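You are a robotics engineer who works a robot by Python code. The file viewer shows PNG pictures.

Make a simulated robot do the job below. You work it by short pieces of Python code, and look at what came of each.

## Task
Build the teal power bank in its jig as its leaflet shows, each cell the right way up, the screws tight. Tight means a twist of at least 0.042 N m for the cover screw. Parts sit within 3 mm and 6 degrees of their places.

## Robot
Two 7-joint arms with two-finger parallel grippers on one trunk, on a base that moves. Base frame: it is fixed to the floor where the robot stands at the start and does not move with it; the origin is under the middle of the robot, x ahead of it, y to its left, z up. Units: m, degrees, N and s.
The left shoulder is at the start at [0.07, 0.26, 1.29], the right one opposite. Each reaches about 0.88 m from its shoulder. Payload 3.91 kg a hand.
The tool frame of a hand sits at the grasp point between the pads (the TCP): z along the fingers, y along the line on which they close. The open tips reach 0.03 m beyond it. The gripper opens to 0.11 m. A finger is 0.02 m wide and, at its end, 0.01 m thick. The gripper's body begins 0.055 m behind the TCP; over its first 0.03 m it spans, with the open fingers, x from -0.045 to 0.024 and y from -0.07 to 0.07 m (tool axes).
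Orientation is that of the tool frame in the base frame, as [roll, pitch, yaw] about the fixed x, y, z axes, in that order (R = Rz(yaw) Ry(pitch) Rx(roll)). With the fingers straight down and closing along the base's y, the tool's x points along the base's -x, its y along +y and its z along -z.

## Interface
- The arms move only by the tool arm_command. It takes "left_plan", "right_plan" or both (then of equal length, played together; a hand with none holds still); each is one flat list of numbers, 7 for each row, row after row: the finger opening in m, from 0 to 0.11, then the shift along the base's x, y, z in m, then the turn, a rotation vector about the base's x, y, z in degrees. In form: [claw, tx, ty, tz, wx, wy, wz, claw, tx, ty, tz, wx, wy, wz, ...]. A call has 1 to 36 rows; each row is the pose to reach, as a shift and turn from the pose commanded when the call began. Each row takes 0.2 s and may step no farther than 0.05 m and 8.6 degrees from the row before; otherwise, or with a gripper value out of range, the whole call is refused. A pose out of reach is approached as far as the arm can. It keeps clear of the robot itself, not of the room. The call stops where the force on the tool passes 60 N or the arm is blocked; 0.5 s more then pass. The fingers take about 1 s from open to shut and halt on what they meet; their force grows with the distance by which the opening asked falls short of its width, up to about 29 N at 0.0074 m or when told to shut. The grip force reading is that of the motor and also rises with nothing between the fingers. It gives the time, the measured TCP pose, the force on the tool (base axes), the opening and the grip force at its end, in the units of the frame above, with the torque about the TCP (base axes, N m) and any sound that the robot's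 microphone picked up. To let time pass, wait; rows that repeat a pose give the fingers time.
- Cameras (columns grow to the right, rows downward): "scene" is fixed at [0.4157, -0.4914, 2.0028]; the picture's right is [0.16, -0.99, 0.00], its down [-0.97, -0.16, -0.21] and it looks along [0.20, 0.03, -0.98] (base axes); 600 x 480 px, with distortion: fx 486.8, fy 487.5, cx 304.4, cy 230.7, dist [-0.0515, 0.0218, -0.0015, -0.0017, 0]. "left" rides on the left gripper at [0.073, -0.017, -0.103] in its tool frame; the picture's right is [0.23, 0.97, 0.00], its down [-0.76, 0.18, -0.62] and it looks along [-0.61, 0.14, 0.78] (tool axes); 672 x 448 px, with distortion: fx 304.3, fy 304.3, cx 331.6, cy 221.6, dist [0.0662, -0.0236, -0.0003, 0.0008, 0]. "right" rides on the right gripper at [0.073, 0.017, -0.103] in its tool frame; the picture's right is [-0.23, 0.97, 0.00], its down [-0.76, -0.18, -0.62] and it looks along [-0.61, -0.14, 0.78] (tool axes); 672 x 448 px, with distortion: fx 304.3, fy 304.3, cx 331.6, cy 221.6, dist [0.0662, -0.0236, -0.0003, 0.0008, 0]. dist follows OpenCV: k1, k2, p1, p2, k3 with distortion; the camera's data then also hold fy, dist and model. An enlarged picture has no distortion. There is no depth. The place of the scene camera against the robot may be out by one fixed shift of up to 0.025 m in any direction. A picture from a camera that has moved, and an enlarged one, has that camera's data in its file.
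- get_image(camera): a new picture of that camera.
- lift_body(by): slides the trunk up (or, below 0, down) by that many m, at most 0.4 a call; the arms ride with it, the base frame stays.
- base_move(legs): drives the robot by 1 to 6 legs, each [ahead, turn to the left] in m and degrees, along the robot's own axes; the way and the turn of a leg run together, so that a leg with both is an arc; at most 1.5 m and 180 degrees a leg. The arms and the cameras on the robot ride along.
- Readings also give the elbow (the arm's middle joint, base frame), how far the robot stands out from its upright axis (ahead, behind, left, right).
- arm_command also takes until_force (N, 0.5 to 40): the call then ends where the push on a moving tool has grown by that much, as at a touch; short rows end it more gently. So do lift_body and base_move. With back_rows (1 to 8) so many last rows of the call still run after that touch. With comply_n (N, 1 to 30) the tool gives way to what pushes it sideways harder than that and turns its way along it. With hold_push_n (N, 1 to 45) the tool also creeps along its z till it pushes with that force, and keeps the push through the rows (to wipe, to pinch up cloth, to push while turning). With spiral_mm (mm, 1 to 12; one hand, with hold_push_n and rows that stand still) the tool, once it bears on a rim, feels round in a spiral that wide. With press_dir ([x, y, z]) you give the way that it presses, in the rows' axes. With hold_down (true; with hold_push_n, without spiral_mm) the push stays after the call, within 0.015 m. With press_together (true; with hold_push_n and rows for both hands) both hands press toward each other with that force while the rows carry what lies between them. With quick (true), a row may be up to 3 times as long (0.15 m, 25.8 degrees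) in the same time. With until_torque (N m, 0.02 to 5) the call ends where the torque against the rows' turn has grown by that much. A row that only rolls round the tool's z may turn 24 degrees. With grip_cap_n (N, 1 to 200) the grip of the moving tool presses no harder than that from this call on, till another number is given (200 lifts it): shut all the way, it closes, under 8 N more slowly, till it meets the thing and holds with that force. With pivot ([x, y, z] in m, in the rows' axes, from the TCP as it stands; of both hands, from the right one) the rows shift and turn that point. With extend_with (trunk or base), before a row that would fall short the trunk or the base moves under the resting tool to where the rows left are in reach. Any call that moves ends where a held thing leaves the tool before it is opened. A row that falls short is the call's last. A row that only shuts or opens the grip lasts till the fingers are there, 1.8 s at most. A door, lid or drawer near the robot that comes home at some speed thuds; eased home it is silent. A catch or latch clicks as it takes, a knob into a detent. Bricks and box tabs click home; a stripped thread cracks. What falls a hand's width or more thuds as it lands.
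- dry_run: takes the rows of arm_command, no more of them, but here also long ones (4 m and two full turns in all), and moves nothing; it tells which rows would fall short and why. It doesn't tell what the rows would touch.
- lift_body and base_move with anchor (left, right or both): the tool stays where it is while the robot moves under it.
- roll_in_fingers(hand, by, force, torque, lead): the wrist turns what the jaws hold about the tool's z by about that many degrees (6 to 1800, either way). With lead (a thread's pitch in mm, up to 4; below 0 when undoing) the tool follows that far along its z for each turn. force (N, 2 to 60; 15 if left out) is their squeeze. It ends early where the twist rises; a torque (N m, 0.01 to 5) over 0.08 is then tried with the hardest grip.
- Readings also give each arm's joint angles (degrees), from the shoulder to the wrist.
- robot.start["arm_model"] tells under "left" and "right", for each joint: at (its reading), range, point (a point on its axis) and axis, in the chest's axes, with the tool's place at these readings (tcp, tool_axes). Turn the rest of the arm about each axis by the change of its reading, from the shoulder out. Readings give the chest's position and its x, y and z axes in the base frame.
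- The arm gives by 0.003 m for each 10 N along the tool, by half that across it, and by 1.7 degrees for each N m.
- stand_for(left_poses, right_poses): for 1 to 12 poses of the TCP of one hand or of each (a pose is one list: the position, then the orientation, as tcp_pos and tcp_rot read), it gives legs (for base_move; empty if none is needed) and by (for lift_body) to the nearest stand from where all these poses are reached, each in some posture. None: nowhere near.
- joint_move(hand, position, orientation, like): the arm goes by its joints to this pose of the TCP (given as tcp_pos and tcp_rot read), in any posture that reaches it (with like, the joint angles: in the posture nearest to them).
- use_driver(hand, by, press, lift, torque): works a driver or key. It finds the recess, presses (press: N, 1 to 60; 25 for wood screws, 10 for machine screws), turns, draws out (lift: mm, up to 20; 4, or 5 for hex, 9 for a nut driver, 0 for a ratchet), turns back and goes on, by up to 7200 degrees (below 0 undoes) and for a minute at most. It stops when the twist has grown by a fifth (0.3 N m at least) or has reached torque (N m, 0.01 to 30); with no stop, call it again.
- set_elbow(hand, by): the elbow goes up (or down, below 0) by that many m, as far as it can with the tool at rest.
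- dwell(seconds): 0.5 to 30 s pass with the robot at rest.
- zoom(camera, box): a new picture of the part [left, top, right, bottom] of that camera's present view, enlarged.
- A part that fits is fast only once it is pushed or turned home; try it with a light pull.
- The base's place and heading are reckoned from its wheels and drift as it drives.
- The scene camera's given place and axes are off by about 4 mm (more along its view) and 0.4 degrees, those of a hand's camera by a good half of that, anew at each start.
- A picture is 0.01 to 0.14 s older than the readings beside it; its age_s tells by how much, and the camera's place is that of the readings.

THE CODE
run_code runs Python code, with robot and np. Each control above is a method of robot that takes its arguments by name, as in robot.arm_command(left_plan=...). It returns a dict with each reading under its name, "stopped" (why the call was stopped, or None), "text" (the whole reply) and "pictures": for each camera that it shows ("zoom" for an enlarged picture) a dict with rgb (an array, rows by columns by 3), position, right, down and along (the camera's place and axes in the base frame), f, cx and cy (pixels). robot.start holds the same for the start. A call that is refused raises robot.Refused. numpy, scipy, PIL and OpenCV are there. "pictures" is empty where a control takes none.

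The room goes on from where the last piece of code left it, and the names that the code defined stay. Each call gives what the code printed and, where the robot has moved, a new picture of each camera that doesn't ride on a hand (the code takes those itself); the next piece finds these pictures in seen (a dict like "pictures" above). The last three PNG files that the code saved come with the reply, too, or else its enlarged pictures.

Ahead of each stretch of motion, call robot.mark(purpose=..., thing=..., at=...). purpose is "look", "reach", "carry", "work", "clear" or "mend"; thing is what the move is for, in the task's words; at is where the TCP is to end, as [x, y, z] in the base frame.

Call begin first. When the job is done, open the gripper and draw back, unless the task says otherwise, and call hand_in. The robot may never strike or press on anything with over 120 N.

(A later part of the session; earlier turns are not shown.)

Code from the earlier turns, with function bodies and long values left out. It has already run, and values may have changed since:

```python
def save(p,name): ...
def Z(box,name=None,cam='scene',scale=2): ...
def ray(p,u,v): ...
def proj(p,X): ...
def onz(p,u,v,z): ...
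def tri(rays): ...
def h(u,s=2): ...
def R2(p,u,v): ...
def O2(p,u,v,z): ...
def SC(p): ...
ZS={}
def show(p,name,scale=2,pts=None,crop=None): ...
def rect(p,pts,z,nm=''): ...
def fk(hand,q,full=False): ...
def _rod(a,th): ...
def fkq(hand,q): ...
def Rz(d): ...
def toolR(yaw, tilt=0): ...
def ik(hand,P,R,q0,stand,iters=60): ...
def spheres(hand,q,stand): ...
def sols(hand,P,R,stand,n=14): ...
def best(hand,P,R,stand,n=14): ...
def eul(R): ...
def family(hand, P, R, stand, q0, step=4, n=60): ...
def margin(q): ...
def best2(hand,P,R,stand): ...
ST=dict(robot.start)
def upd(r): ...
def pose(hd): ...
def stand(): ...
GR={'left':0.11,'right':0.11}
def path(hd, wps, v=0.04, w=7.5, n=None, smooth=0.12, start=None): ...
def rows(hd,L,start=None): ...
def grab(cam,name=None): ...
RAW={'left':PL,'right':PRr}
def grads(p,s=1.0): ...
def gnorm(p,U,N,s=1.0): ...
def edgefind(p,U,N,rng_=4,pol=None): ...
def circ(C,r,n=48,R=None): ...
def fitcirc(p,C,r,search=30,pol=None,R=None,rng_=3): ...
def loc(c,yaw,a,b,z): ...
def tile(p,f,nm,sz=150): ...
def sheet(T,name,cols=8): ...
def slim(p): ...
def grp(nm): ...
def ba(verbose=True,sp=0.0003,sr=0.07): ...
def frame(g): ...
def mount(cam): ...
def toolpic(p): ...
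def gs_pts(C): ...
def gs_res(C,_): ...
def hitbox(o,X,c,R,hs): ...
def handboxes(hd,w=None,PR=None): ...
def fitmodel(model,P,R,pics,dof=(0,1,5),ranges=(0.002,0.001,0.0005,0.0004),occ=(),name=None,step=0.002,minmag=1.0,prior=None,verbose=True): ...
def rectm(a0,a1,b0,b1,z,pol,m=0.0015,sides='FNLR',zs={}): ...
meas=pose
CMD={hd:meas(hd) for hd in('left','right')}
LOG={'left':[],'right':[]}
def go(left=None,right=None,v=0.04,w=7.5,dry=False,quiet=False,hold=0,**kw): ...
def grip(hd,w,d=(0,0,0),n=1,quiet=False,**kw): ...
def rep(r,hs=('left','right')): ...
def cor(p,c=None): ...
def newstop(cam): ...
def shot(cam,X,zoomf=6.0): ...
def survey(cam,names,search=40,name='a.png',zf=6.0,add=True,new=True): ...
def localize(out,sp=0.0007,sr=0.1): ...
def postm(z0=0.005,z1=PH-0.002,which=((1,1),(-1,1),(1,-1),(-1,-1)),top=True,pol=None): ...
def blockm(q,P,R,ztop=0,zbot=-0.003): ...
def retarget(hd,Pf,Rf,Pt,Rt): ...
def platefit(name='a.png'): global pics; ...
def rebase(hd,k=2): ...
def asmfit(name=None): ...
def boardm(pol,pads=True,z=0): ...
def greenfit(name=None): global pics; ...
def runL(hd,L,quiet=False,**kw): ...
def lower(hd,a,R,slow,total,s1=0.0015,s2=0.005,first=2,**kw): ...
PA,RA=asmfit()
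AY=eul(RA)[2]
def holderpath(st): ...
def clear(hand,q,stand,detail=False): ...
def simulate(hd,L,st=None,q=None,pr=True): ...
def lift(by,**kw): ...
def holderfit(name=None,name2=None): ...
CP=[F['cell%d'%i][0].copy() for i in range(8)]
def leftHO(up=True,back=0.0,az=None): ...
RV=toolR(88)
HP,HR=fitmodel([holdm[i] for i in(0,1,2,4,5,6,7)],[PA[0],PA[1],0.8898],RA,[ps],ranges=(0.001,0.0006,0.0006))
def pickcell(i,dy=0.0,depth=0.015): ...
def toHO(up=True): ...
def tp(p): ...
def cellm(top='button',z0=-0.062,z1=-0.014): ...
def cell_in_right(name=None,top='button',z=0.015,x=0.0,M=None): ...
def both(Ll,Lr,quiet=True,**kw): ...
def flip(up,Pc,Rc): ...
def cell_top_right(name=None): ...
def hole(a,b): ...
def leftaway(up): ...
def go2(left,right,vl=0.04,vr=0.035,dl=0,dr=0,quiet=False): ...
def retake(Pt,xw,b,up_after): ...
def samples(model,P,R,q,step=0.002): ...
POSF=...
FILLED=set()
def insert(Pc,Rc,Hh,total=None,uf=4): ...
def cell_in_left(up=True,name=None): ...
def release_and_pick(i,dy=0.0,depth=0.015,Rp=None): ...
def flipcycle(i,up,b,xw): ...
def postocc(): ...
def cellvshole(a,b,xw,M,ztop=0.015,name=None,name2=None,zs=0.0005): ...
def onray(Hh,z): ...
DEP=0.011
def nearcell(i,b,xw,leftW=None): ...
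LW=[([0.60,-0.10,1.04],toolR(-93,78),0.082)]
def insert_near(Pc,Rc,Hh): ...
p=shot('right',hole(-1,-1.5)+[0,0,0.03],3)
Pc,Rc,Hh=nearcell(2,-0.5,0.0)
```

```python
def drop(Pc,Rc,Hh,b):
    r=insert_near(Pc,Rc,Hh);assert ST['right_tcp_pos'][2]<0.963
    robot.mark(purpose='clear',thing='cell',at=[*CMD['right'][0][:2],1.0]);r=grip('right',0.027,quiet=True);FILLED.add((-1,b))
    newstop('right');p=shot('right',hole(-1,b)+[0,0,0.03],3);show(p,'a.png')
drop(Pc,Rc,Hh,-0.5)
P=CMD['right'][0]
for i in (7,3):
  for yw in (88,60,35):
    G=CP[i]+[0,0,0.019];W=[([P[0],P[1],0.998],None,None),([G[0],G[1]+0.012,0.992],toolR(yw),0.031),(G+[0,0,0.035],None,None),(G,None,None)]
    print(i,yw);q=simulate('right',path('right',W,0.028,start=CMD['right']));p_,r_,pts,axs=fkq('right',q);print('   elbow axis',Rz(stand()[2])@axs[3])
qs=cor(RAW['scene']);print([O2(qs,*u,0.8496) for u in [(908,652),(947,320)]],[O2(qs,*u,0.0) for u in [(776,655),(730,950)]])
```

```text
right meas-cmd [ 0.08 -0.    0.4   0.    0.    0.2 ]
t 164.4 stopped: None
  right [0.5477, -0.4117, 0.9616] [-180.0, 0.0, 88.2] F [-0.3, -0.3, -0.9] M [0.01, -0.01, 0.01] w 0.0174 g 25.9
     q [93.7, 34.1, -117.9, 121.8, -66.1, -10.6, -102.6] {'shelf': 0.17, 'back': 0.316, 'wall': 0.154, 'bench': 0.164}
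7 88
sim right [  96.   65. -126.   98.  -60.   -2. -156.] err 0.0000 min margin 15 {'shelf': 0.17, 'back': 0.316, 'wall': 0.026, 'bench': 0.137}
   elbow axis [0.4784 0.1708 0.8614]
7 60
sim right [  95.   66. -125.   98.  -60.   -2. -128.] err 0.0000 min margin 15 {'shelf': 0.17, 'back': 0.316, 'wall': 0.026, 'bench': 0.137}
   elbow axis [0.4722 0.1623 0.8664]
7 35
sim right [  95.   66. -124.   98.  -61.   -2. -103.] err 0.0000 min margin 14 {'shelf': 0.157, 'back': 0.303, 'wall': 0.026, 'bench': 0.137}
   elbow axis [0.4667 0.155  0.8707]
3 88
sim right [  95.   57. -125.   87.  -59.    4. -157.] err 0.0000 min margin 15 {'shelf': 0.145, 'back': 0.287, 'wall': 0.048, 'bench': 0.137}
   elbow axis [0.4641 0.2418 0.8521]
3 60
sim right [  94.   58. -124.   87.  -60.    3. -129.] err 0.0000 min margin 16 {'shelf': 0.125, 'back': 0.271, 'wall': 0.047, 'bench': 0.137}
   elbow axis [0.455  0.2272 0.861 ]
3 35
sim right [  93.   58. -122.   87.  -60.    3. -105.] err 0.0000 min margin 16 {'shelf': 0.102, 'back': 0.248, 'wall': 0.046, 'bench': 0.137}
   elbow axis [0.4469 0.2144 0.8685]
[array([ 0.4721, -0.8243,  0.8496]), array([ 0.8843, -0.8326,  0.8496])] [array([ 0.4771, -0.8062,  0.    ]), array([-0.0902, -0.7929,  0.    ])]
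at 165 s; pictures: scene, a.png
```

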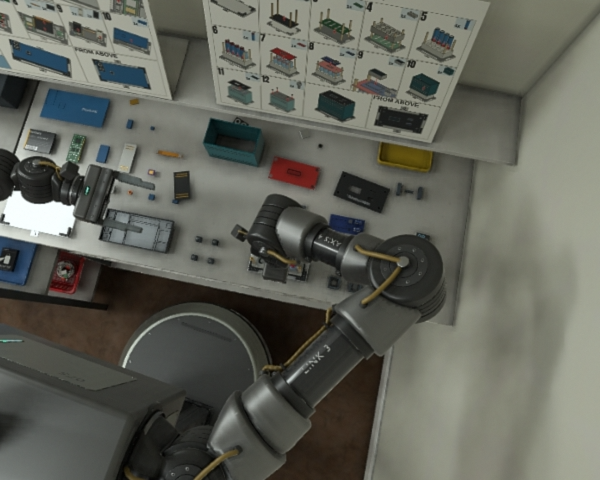

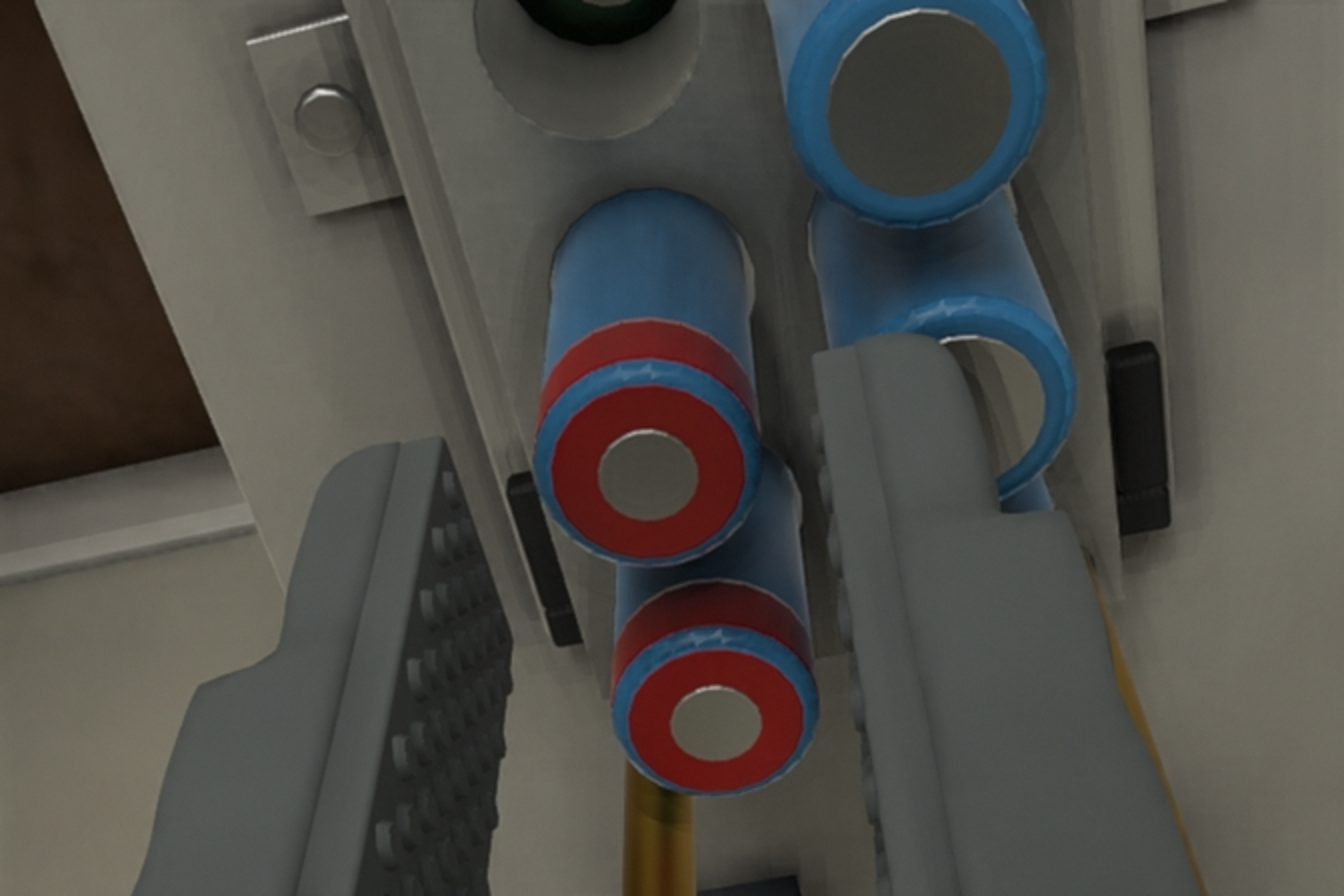

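```python
Pc,Rc,Hh=nearcell(7,0.5,0.0)
```

```text
meas-cmd [1.65 0.44 0.16 0.11 0.3  0.2 ]
t 169.9 stopped: None
  right [0.5226, -0.6832, 0.9337] [-179.7, -0.1, 88.2] F [0.2, -0.1, 0.1] M [0.04, -0.01, -0.01] w 0.0173 g 26.4
     q [93.9, 65.4, -123.4, 97.5, -60.4, -1.9, -156.3] {'shelf': 0.208, 'back': 0.34, 'wall': 0.028, 'bench': 0.136}
right meas-cmd [ 0.31  0.58 -1.2   0.1  -0.    0.2 ]
t 173.6 stopped: None
  right [0.5493, -0.3861, 0.9778] [-180.0, -0.1, 88.2] F [-0.2, -0.7, -1.0] M [0.01, -0.01, -0.01] w 0.0169 g 24.6
     q [94.4, 30.3, -116.5, 122.4, -67.2, -9.3, -98.0] {'shelf': 0.167, 'back': 0.313, 'wall': 0.174, 'bench': 0.18}
fit [ 0.5504 -0.3869  0.9586] rpy [-0.16  0.11 -1.8 ] n 87 med 0.034 mm sd [0.13 0.25 0.44 0.15 0.14] 
   per edge {0: -0.01, 1: -0.1, 2: -0.03, 3: -0.01}
fit [ 0.5603 -0.399   0.8895] rpy [ 0.    0.   -2.03] n 108 med 0.042 mm sd [0.07 0.09 0.58 0.09] 
   per edge {0: -0.07, 1: 0.25, 2: -0.0, 3: 0.0}
top in tool [-0.0008  0.0011  0.0192] tilt deg [0.12 0.15] bottom-hole mm [ 1.96 -1.07  3.9 ] holder shift [-0.68  0.66 -0.28]
at 174 s; pictures: scene, a.png, b.png
```

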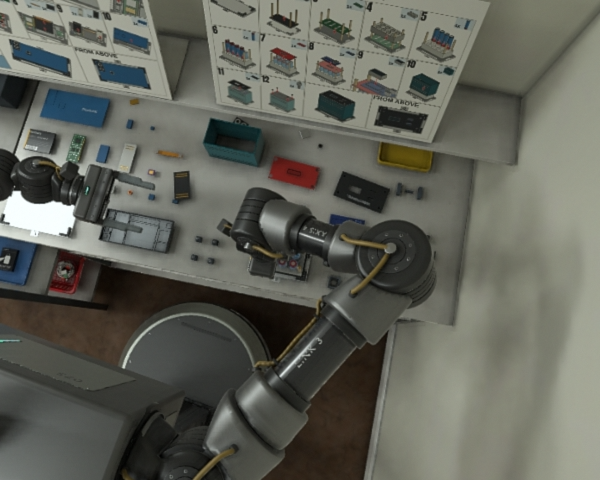

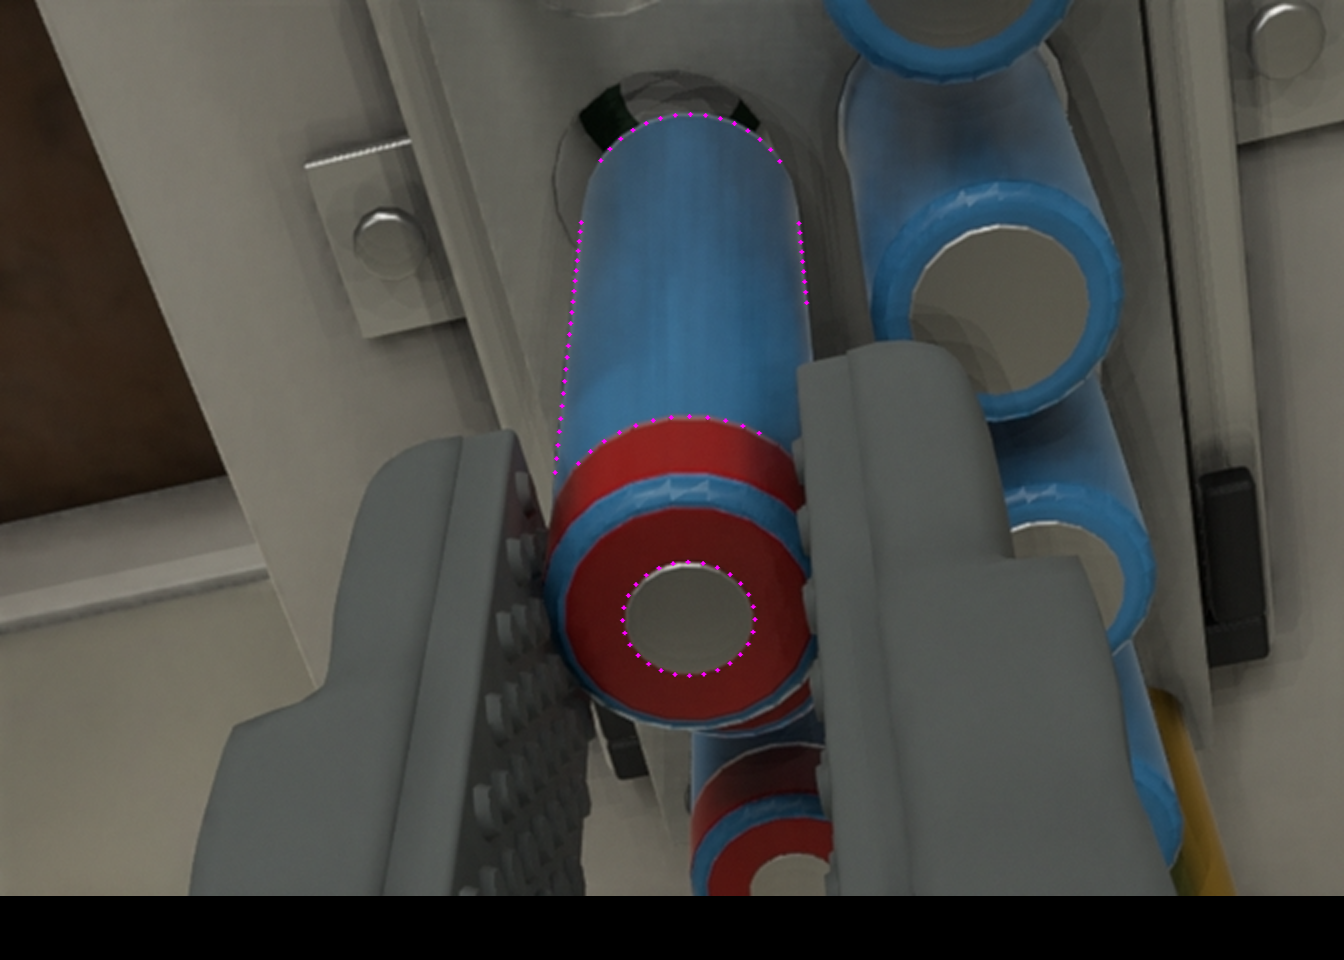

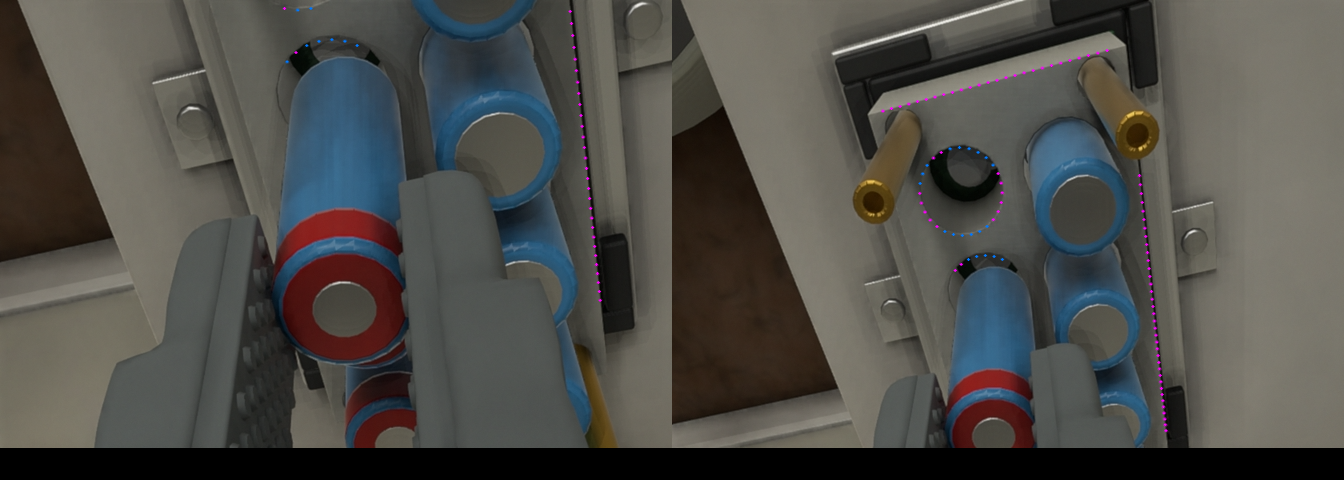

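```python
def cellvshole(a,b,xw,M,ztop=0.015,name=None,name2=None,zs=0.0005):
    newstop('right');P,R=meas('right');Ht=hole(a,b)
    pics=[shot('right',P+R@np.array([xw,0,ztop+0.022]),3.6),shot('right',hole(0,1.5)+[0,0.008,0.02],2.4)]
    P0=P+R@[xw,0,ztop]
    Pc,Rc=fitmodel(M,P0,R@toolR(90).T,pics[:1],dof=(0,1,2,3,4),ranges=(0.0025,0.0015,0.001,0.0006,0.0005,0.0003),occ=handboxes('right',ST['right_width']+0.004)+postocc(),name=name,prior=[.003,.003,zs,.02,.02,1],verbose=name is not None)
    hm=[('circ',(aa*.0125,bb*.025,0),0.00975,(1,1,1)) for aa in(1,-1) for bb in(1.5,.5,-.5,-1.5) if (aa,bb) not in FILLED]
    hm+=[('seg',(-.026,.0575,0),(.026,.0575,0),(0,1,0),None),('seg',(.029,-.04,0),(.029,.055,0),(1,0,0),(-1,-1,-1))]
    occ=handboxes('right')+[(Pc+Rc@[0,0,-0.0326],Rc,np.array([.0093,.0093,.033]))]+[(hole(*f)+[0,0,0.02],HR,np.array([.0097,.0097,.019])) for f in FILLED]+postocc()
    Ph,Rh=fitmodel(hm,HP,HR,pics,dof=(0,1,2,5),ranges=(0.002,0.0012,0.0007,0.0005,0.0003),occ=occ,name=name2,prior=[.003,.003,.0006,1,1,.004],verbose=name2 is not None,minmag=0.7)
    Hh=Ph+Rh@[a*.0125,b*.025,0];B=Pc+Rc@[0,0,-0.0652]
    print('top in tool',R.T@(Pc-P),'tilt deg',np.degrees(Rc[:2,2]).round(2),'bottom-hole mm',((B-Hh)*1e3).round(2),'holder shift',((Ph-HP)*1e3).round(2))
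    return Pc,Rc,Hh
Pc,Rc,Hh=cellvshole(-1,0.5,0.0,POSF,ztop=0.019,name2='c.png')
drop(Pc,Rc,Hh,0.5)
Pc,Rc,Hh=nearcell(3,1.5,0.004)
```

```text
fit [ 0.5604 -0.3985  0.8895] rpy [ 0.    0.   -2.05] n 125 med 0.046 mm sd [0.06 0.08 0.41 0.09] 
   per edge {0: 0.0, 1: 0.13, 2: -0.0, 3: 0.0}
top in tool [-0.0008  0.0011  0.0191] tilt deg [0.12 0.16] bottom-hole mm [ 1.94 -1.56  3.95] holder shift [-0.66  1.16 -0.3 ]
t 175.4 stopped: stopped in row 7 (right hand): the force on the tool changed by as much as was asked; the commanded pose now lies on the row's line, as far along as the tool got
  right [0.5479, -0.3859, 0.9746] [-179.9, -0.2, 88.2] F [0.9, 0.0, 0.0] M [0.04, 0.02, -0.02] w 0.017 g 25.8
     q [94.4, 29.9, -117.5, 122.7, -66.2, -10.0, -97.5] {'shelf': 0.169, 'back': 0.315, 'wall': 0.177, 'bench': 0.178}
Traceback (most recent call last):
  File "code79", line 15, in <module>
    drop(Pc,Rc,Hh,0.5)
    ~~~~^^^^^^^^^^^^^^
  File "code77", line 3, in drop
    r=insert_near(Pc,Rc,Hh);assert ST['right_tcp_pos'][2]<0.963
                                   ^^^^^^^^^^^^^^^^^^^^^^^^^^^^
AssertionError
at 175 s; pictures: scene, c.png
```

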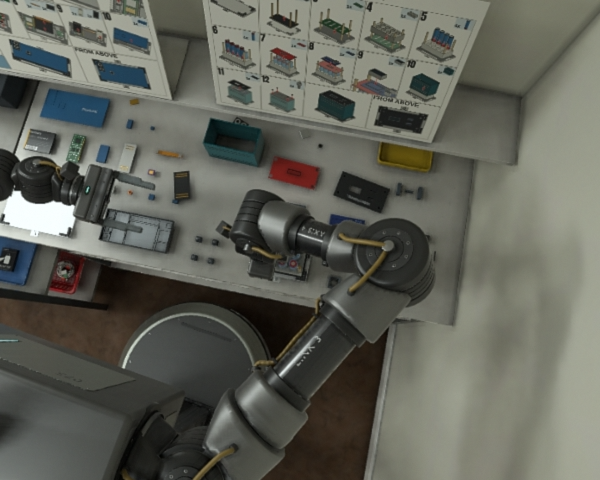

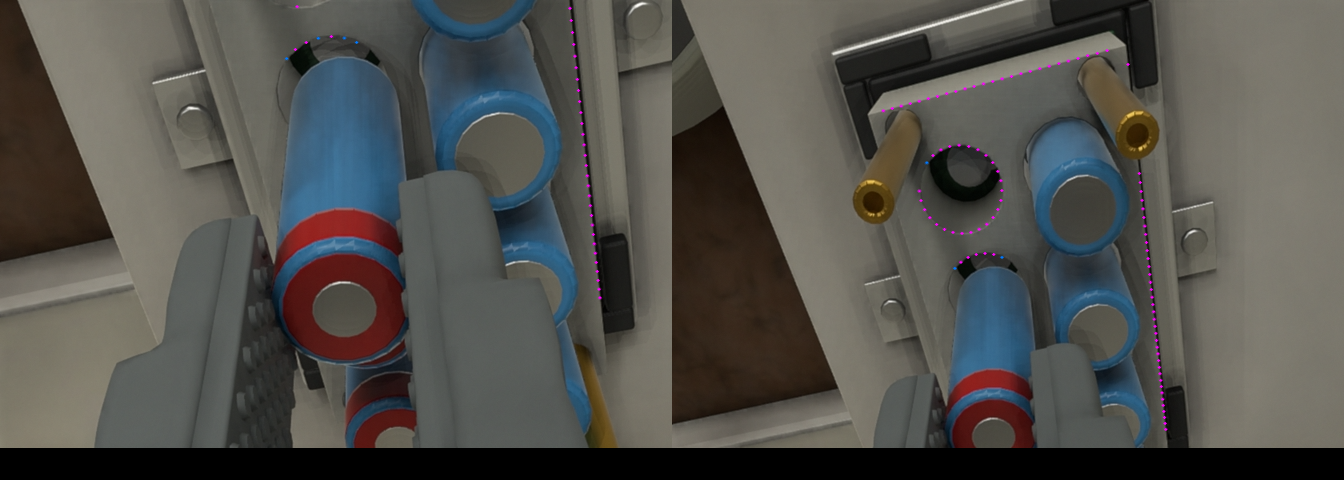

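```python
Pc,Rc,Hh=cellvshole(-1,0.5,0.0,POSF,ztop=0.019,name='a.png',name2='b.png');print(CMD['right'][0])
```

```text
fit [ 0.5466 -0.3865  0.9557] rpy [-0.31  0.39 -1.8 ] n 88 med 0.029 mm sd [0.11 0.24 0.42 0.15 0.12] 
   per edge {0: 0.03, 1: -0.03, 2: 0.03, 3: -0.01}
fit [ 0.56   -0.3998  0.8903] rpy [ 0.    0.   -1.93] n 109 med 0.069 mm sd [0.07 0.09 0.4  0.12] 
   per edge {0: -0.01, 1: -0.07, 2: 0.02, 3: 0.02}
top in tool [-0.0007 -0.0013  0.0189] tilt deg [0.4 0.3] bottom-hole mm [-1.83  0.05  0.22] holder shift [-0.98 -0.16  0.47]
[ 0.547  -0.3851  0.9746]
at 175 s; pictures: a.png, b.png
```

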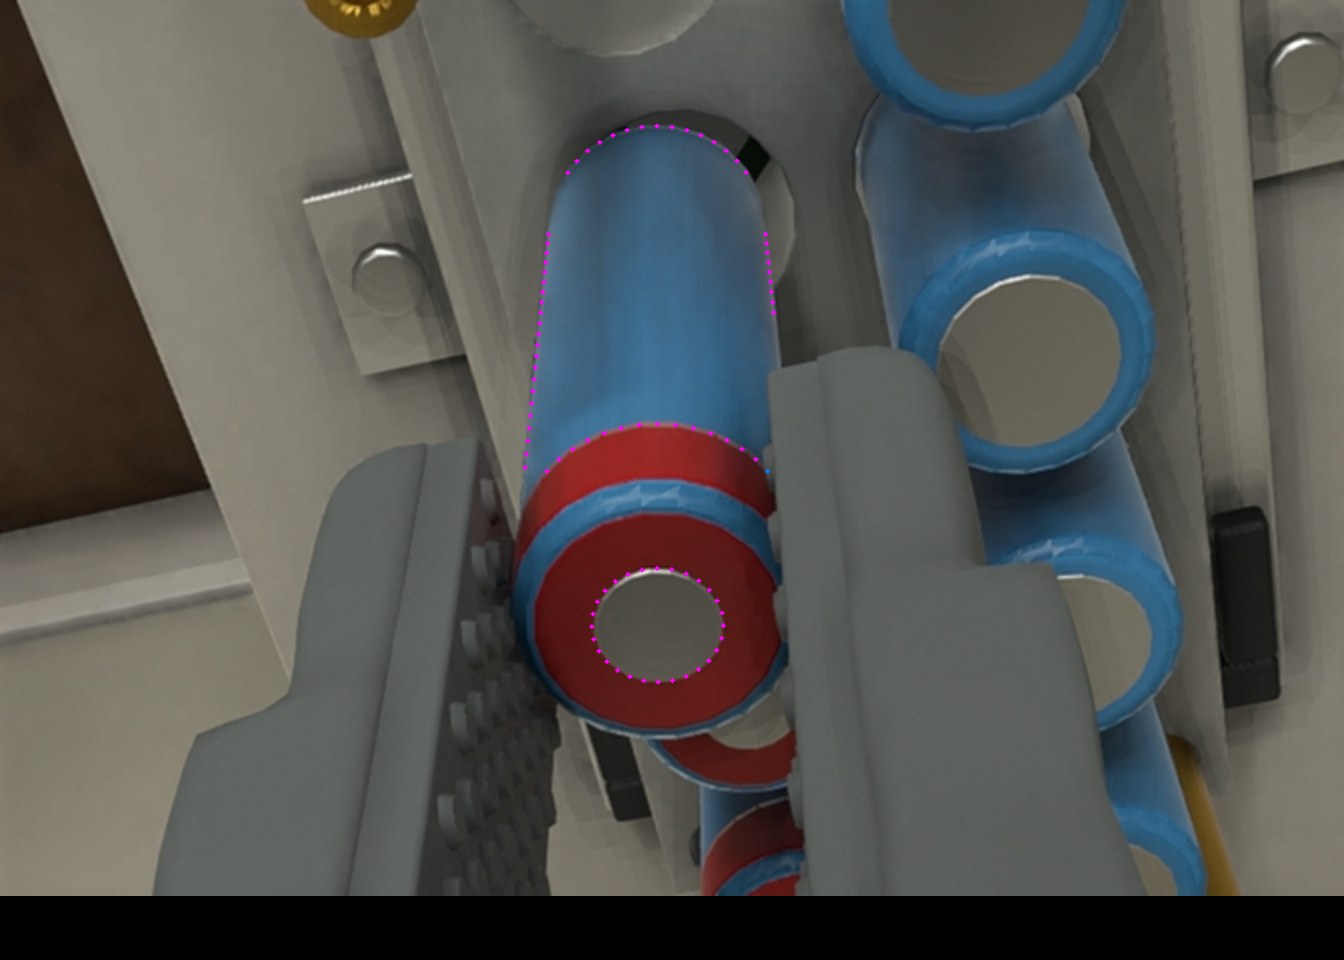

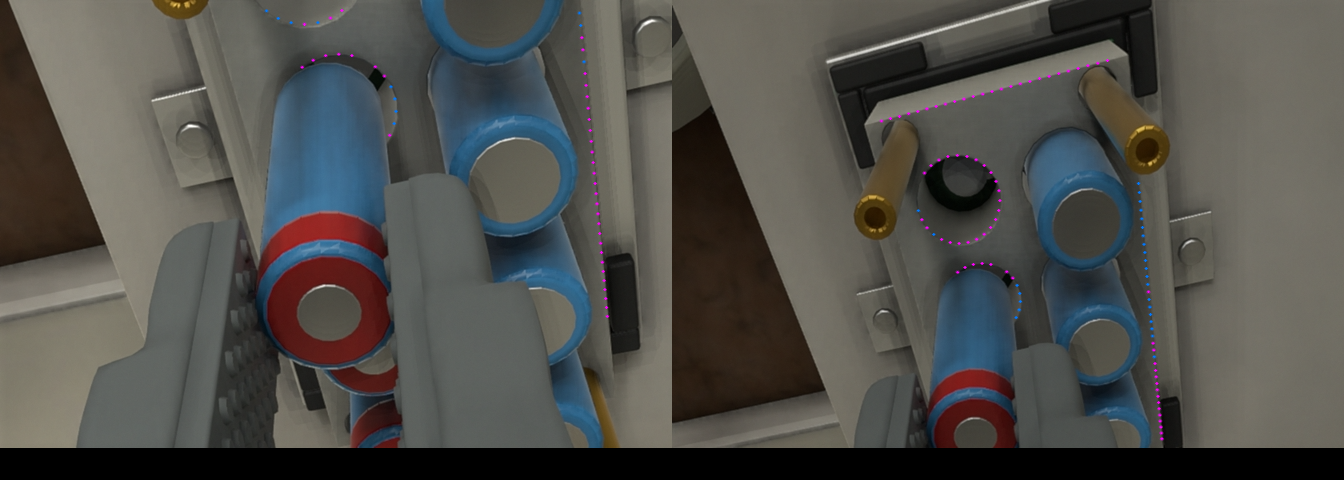

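```python
robot.mark(purpose='mend',thing='cell',at=[0.549,-0.386,0.959])
P,R=CMD['right'];r=runL('right',[(P+[0.0007,0,0.0006],R,GR['right']),(P+[0.0014,0,0.0008],R,GR['right'])])
Pc,Rc,Hh=cellvshole(-1,0.5,0.0,POSF,ztop=0.019)
```

```text
right meas-cmd [-0.44  0.24  1.32  0.1  -0.    0.2 ]
t 176.0 stopped: None
  right [0.548, -0.3849, 0.9767] [-180.0, -0.1, 88.2] F [0.9, -0.7, -1.2] M [0.0, -0.04, 0.02] w 0.017 g 26.1
     q [94.5, 29.8, -117.5, 122.6, -66.3, -9.8, -97.5] {'shelf': 0.169, 'back': 0.315, 'wall': 0.178, 'bench': 0.178}
top in tool [-0.0007  0.0007  0.0192] tilt deg [0.43 0.68] bottom-hole mm [-1.16  0.19  2.13] holder shift [0.36 0.17 0.38]
at 176 s; pictures: scene, 423_zoom.png, 424_zoom.png
```

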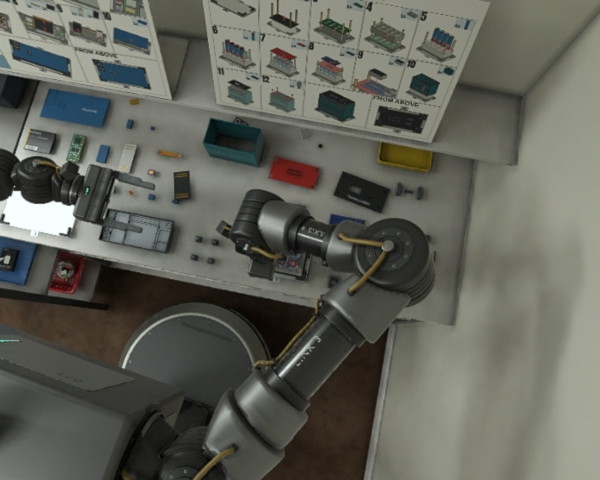

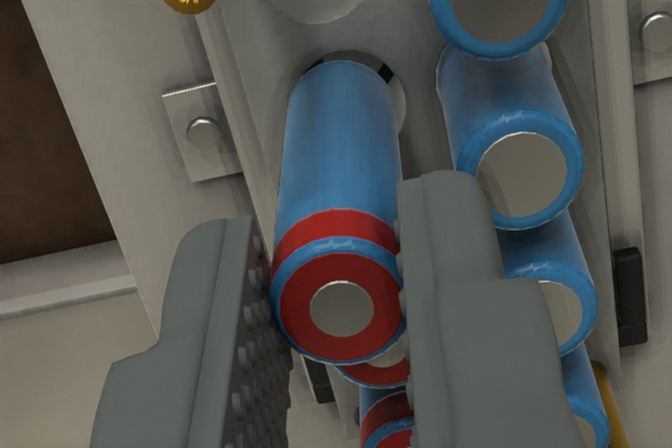

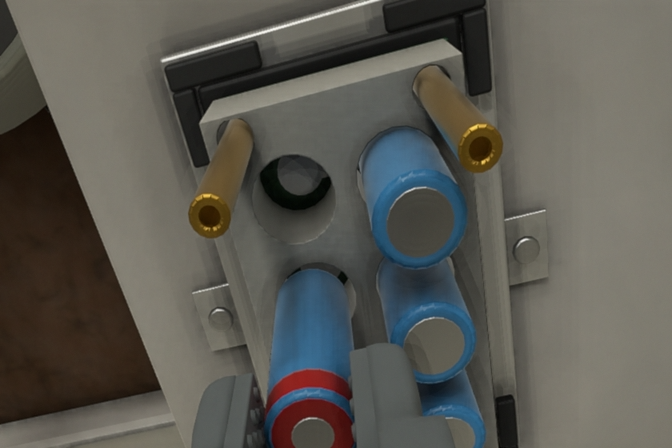

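```python
robot.mark(purpose='carry',thing='cell',at=[0.549,-0.386,0.959])
P,R=CMD['right'];zm=meas('right')[0][2]
r=lower('right',P+[0.001,-0.0001,-0.0005],R,0.003,zm-0.0005-0.9598,s1=0.001,s2=0.004,first=1,until_force=4)
if ST['right_tcp_pos'][2]>0.965: Pc,Rc,Hh=cellvshole(-1,0.5,0.0,POSF,ztop=0.019)
```

```text
right meas-cmd [-0.64  0.84 -0.18  0.1   0.1   0.2 ]
t 177.9 stopped: None
  right [0.5488, -0.3844, 0.9583] [-179.9, -0.1, 88.2] F [0.4, 0.2, -0.2] M [-0.01, 0.0, -0.03] w 0.017 g 25.9
     q [92.2, 29.5, -118.1, 120.5, -65.3, -11.6, -99.3] {'shelf': 0.165, 'back': 0.311, 'wall': 0.179, 'bench': 0.161}
at 178 s; pictures: scene
```

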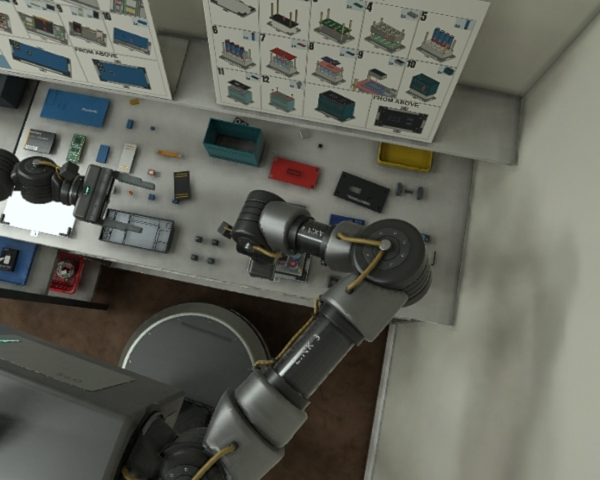

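```python
robot.mark(purpose='clear',thing='cell',at=[*CMD['right'][0][:2],1.0]);r=grip('right',0.027,quiet=True);FILLED.add((-1,0.5))
newstop('right');p=shot('right',hole(-1,0.5)+[0,0,0.03],3);show(p,'c.png')
Pc,Rc,Hh=nearcell(3,1.5,0.004)
```

```text
meas-cmd [ 0.55 -1.18 -0.86  0.11  0.3  -0.2 ]
t 183.7 stopped: None
  right [0.5762, -0.6905, 0.9329] [-179.7, -0.1, 87.8] F [0.4, -0.3, -0.3] M [0.01, 0.03, -0.01] w 0.017 g 25.8
     q [92.9, 57.6, -123.6, 85.9, -59.2, 3.8, -158.2] {'shelf': 0.154, 'back': 0.287, 'wall': 0.051, 'bench': 0.138}
right meas-cmd [ 0.81  0.5  -1.7   0.11  0.3  -0.2 ]
t 187.7 stopped: None
  right [0.5506, -0.3652, 0.9773] [-179.7, -0.1, 87.8] F [-1.6, 0.1, -0.8] M [-0.01, 0.0, -0.01] w 0.0171 g 25.5
     q [94.2, 27.0, -115.5, 122.6, -67.8, -9.1, -94.0] {'shelf': 0.169, 'back': 0.315, 'wall': 0.194, 'bench': 0.182}
fit [ 0.5491 -0.3598  0.9582] rpy [-0.25 -0.01 -2.2 ] n 65 med 0.045 mm sd [0.13 0.24 0.48 0.15 0.16] 
   per edge {0: -0.04, 1: -0.07, 2: -0.02, 3: 0.0}
fit [ 0.5603 -0.3982  0.8898] rpy [ 0.    0.   -2.09] n 79 med 0.084 mm sd [0.09 0.15 0.55 0.13] 
   per edge {0: -0.02, 1: -0.01, 2: -0.02}
top in tool [ 0.0054 -0.0016  0.0191] tilt deg [-0.    0.25] bottom-hole mm [-0.01  0.27  3.21] holder shift [-0.74  1.4  -0.02]
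at 188 s; pictures: scene, c.png, a.png, b.png
```

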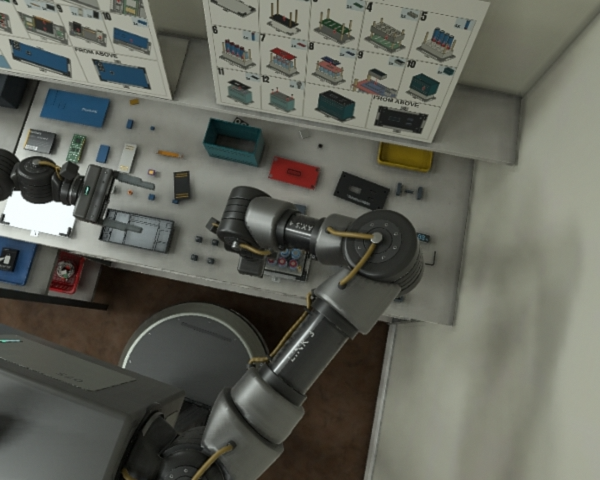

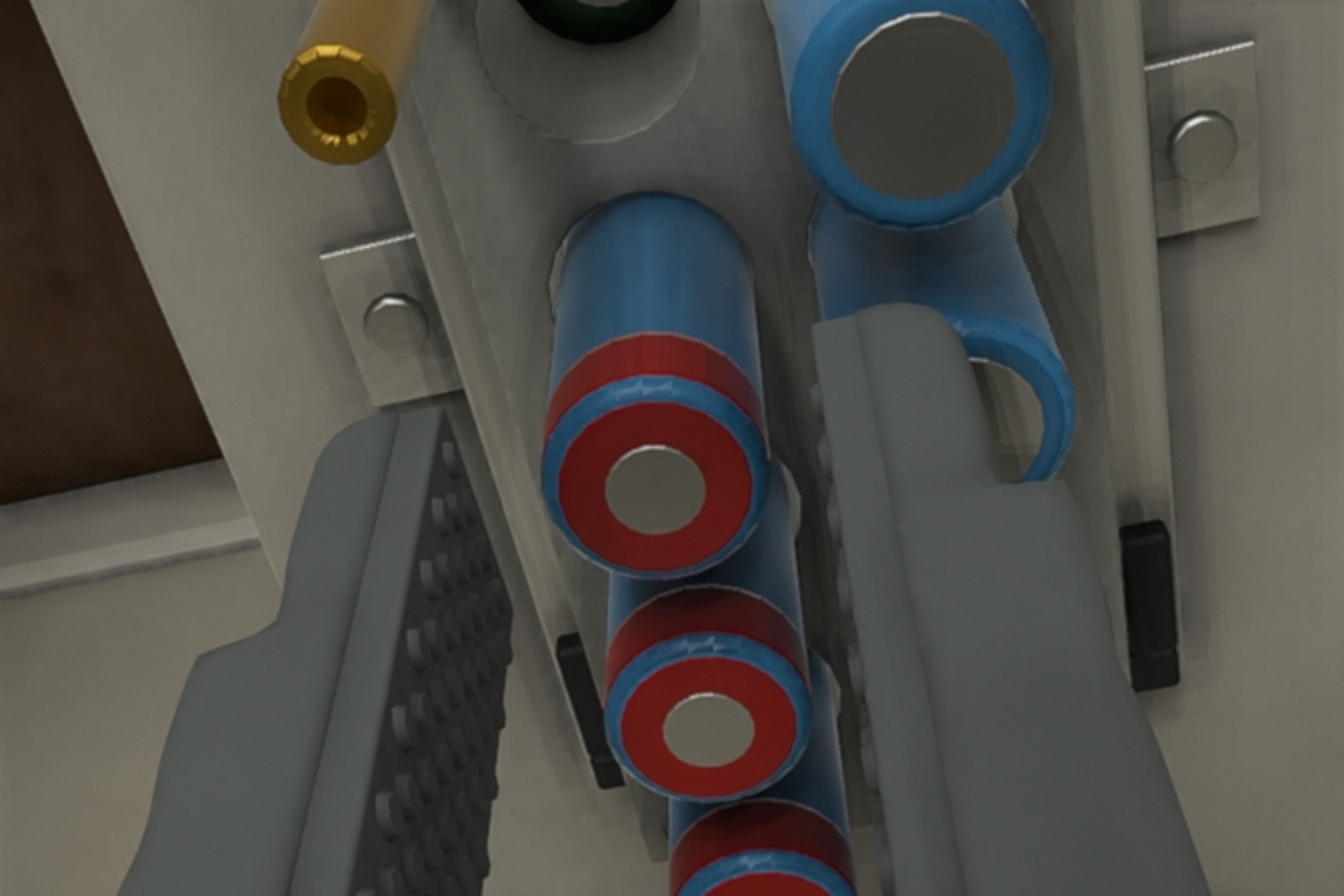

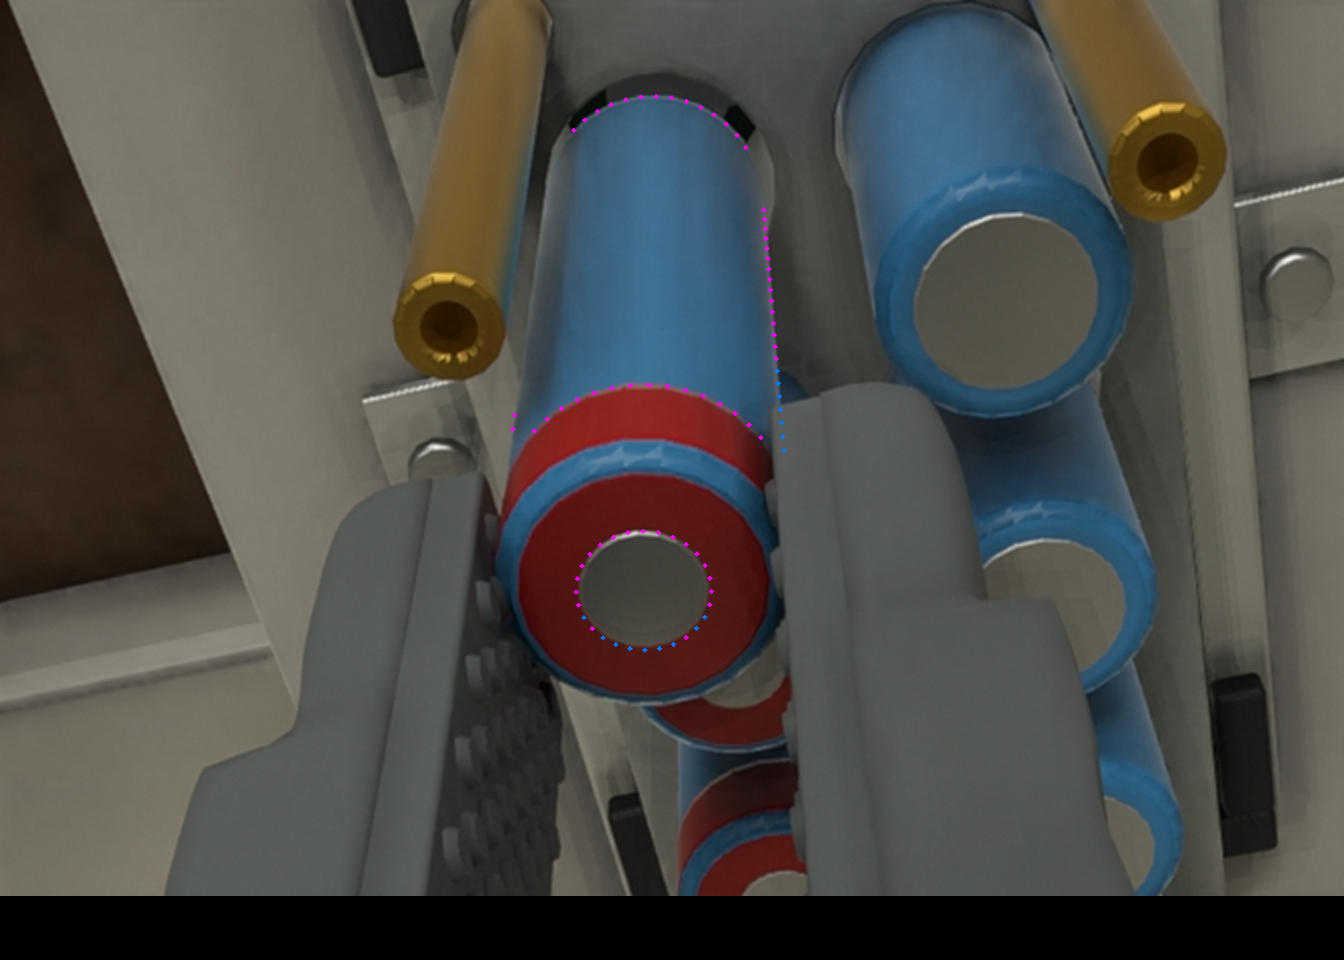

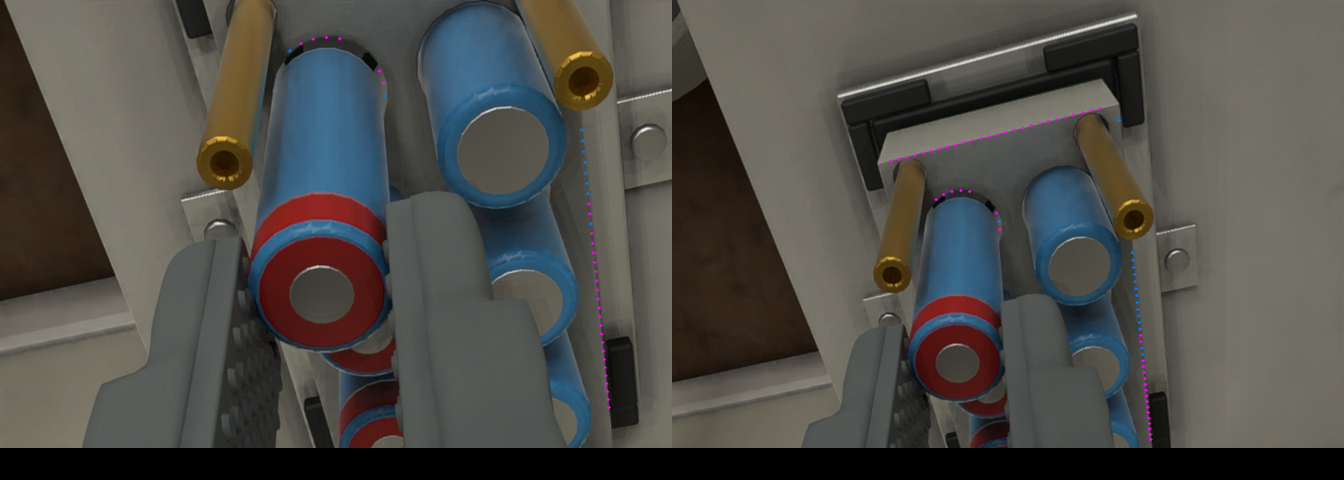

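```python
drop(Pc,Rc,Hh,1.5)
zr=ZS['red'];redm=rectm(-.029,.029,-.058,.058,0,(-1,1,1),zs={'N':-0.0014,'R':-0.0014})
c,yw=frame('rh');RP,RRr=fitmodel(redm,[c[0],c[1],0.8592],Rz(yw),[zr],ranges=(0.001,0.0006));RY=eul(RRr)[2]
def tiltgrip(C,yaw,th,zlow,b):
    # pad's lowest corner at height zlow, over the part's long coordinate b; wrist toward -y
    s,c_=np.sin(np.radians(th)),np.cos(np.radians(th));R=toolR(90+yaw,th)
    return loc(C,yaw,0,b,zlow)-R@np.array([-0.01,0,0.03]),R
for th in (50,58):
  for dz in (0,-0.1):
    G,Rg=tiltgrip(RP,RY,th,0.852,-0.012);st=stand()[:3]+(stand()[3]+dz,);P=CMD['right'][0];print(th,dz,G)
    W=[([P[0],P[1],1.02],None,None),([0.66,-0.43,0.97],Rg,0.072),([0.70,-0.44,0.925],None,None),(G+[-0.02,0,0.03],None,None),(G+[0,0,0.022],None,None),(G,None,None)]
    q=simulate('right',path('right',W,0.03,start=(P+[0,0,dz],CMD['right'][1])),st);print('    end',clear('right',q,st,True))
```

```text
right meas-cmd [ 0.51  0.89 -1.1   0.11  0.3  -0.1 ]
t 189.6 stopped: None
  right [0.5503, -0.3651, 0.9601] [-179.7, -0.1, 87.9] F [-0.6, 0.1, -0.6] M [0.03, 0.05, -0.03] w 0.0171 g 25.6
     q [91.9, 26.9, -116.2, 120.7, -67.0, -10.9, -95.9] {'shelf': 0.166, 'back': 0.312, 'wall': 0.194, 'bench': 0.164}
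fit [ 0.7764 -0.3977  0.8592] rpy [ 0.    0.   -5.98] n 166 med 0.164 mm sd [0.05 0.06 0.07] 
   per edge {0: -0.17, 1: -0.16, 2: -0.06, 3: -0.39}
50 0 [ 0.7734 -0.4261  0.8789]
sim right [  70.   20. -116.   31.  -27.   62. -143.] err 0.0000 min margin 14 {'shelf': 0.025, 'back': 0.102, 'wall': 0.084, 'bench': 0.052}
    end {'shelf': 0.029, 'back': 0.102, 'wall': 0.217, 'bench': 0.052}
50 -0.1 [ 0.7734 -0.4261  0.8789]
sim right [  81.   30. -110.   54.  -36.   52. -140.] err 0.0000 min margin 11 {'shelf': 0.024, 'back': 0.102, 'wall': 0.069, 'bench': 0.052}
    end {'shelf': 0.027, 'back': 0.102, 'wall': 0.176, 'bench': 0.052}
58 0 [ 0.7731 -0.4297  0.8764]
sim right [  63.   15. -117.   14.  -14.   78. -135.] err 0.0000 min margin 12 {'shelf': 0.043, 'back': 0.102, 'wall': 0.079, 'bench': 0.039}
    end {'shelf': 0.061, 'back': 0.102, 'wall': 0.206, 'bench': 0.039}
58 -0.1 [ 0.7731 -0.4297  0.8764]
sim right [  77.   31. -109.   49.  -30.   60. -139.] err 0.0000 min margin 11 {'shelf': 0.043, 'back': 0.102, 'wall': 0.064, 'bench': 0.039}
    end {'shelf': 0.049, 'back': 0.102, 'wall': 0.176, 'bench': 0.039}
at 190 s; pictures: scene, a.png
```

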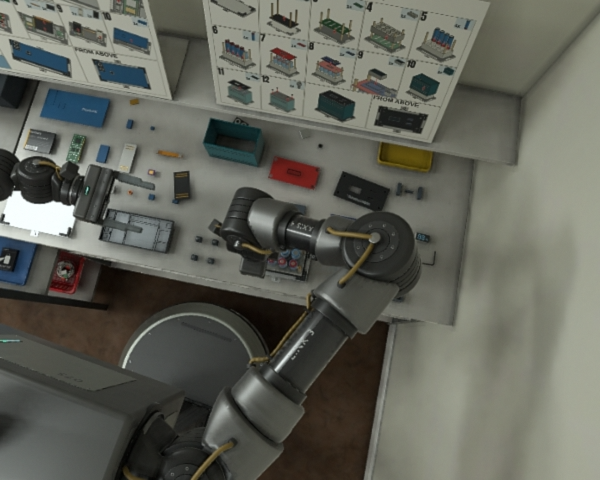

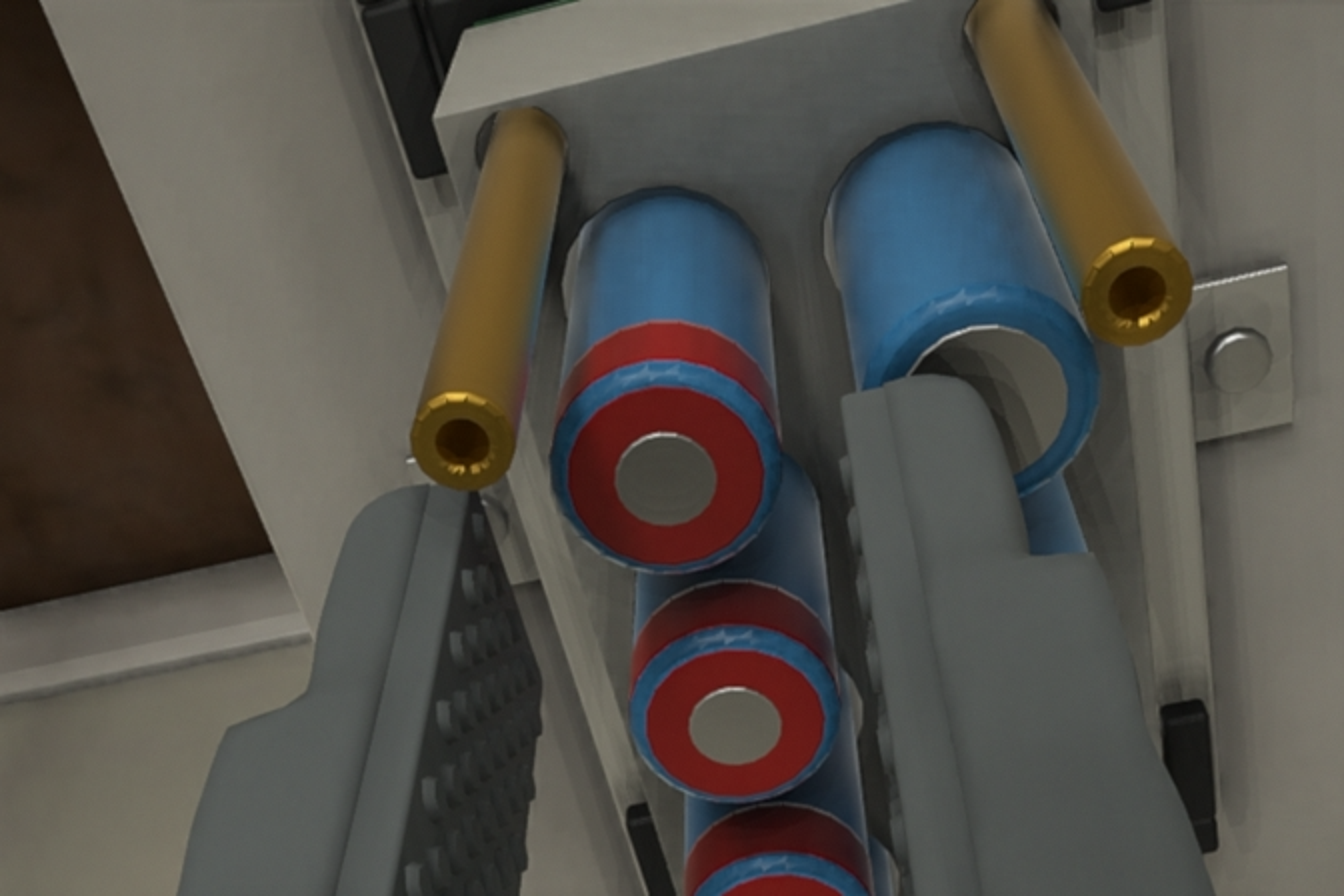

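```python
TR=52;G,Rg=tiltgrip(RP,RY,TR,0.852,-0.012);P=CMD['right'][0]
W=[([P[0],P[1],1.015],None,None),([0.66,-0.42,0.975],Rg,0.07),([0.71,-0.43,0.925],None,0.072),(G+[-0.012,0,0.028],None,None)]
q=simulate('right',path('right',W+[(G,None,None)],0.03,start=CMD['right']))
Hj,Rj=tiltgrip(PA,AY,TR,0.946,-0.012)
q=simulate('right',path('right',[(G+[-0.01,0,0.03],None,None),([0.68,-0.43,0.93],None,None),(Hj+[0.05,0,0.02],Rj,None),(Hj,None,None),(Hj-[0,0,0.026],None,None)],0.03,start=(G,Rg)),q=q)
go(right=W,dry=True)
robot.mark(purpose='reach',thing='red board',at=list(G))
r=go(right=W,v=0.035)
newstop('right');show(RAW['right'],'a.png');ps=shot('scene',PA+[0,0,0.06],6);show(ps,'b.png')
```

```text
sim right [  69.   19. -116.   28.  -25.   65. -142.] err 0.0000 min margin 15 {'shelf': 0.032, 'back': 0.102, 'wall': 0.084, 'bench': 0.049}
sim right [  70.   59. -103.  101.  -33.   29. -144.] err 0.0000 min margin 27 {'shelf': 0.031, 'back': 0.104, 'wall': 0.049, 'bench': 0.056}
14 rows: every row is in reach
sim right [  72.   27. -112.   44.  -29.   56. -143.] err 0.0000 min margin 15 {'shelf': 0.032, 'back': 0.114, 'wall': 0.084, 'bench': 0.077}
right meas-cmd [ 0.86  0.52  0.35 -0.17  0.33  0.18]
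t 193.8 stopped: None
  right [0.7622, -0.4265, 0.9067] [-179.5, -51.8, 83.8] F [0.9, 0.2, -0.6] M [0.01, 0.03, -0.03] w 0.072 g 0.0
     q [72.2, 25.9, -112.2, 42.7, -29.3, 56.7, -143.3] {'shelf': 0.03, 'back': 0.113, 'wall': 0.203, 'bench': 0.077}
at 194 s; pictures: scene, a.png, b.png
```

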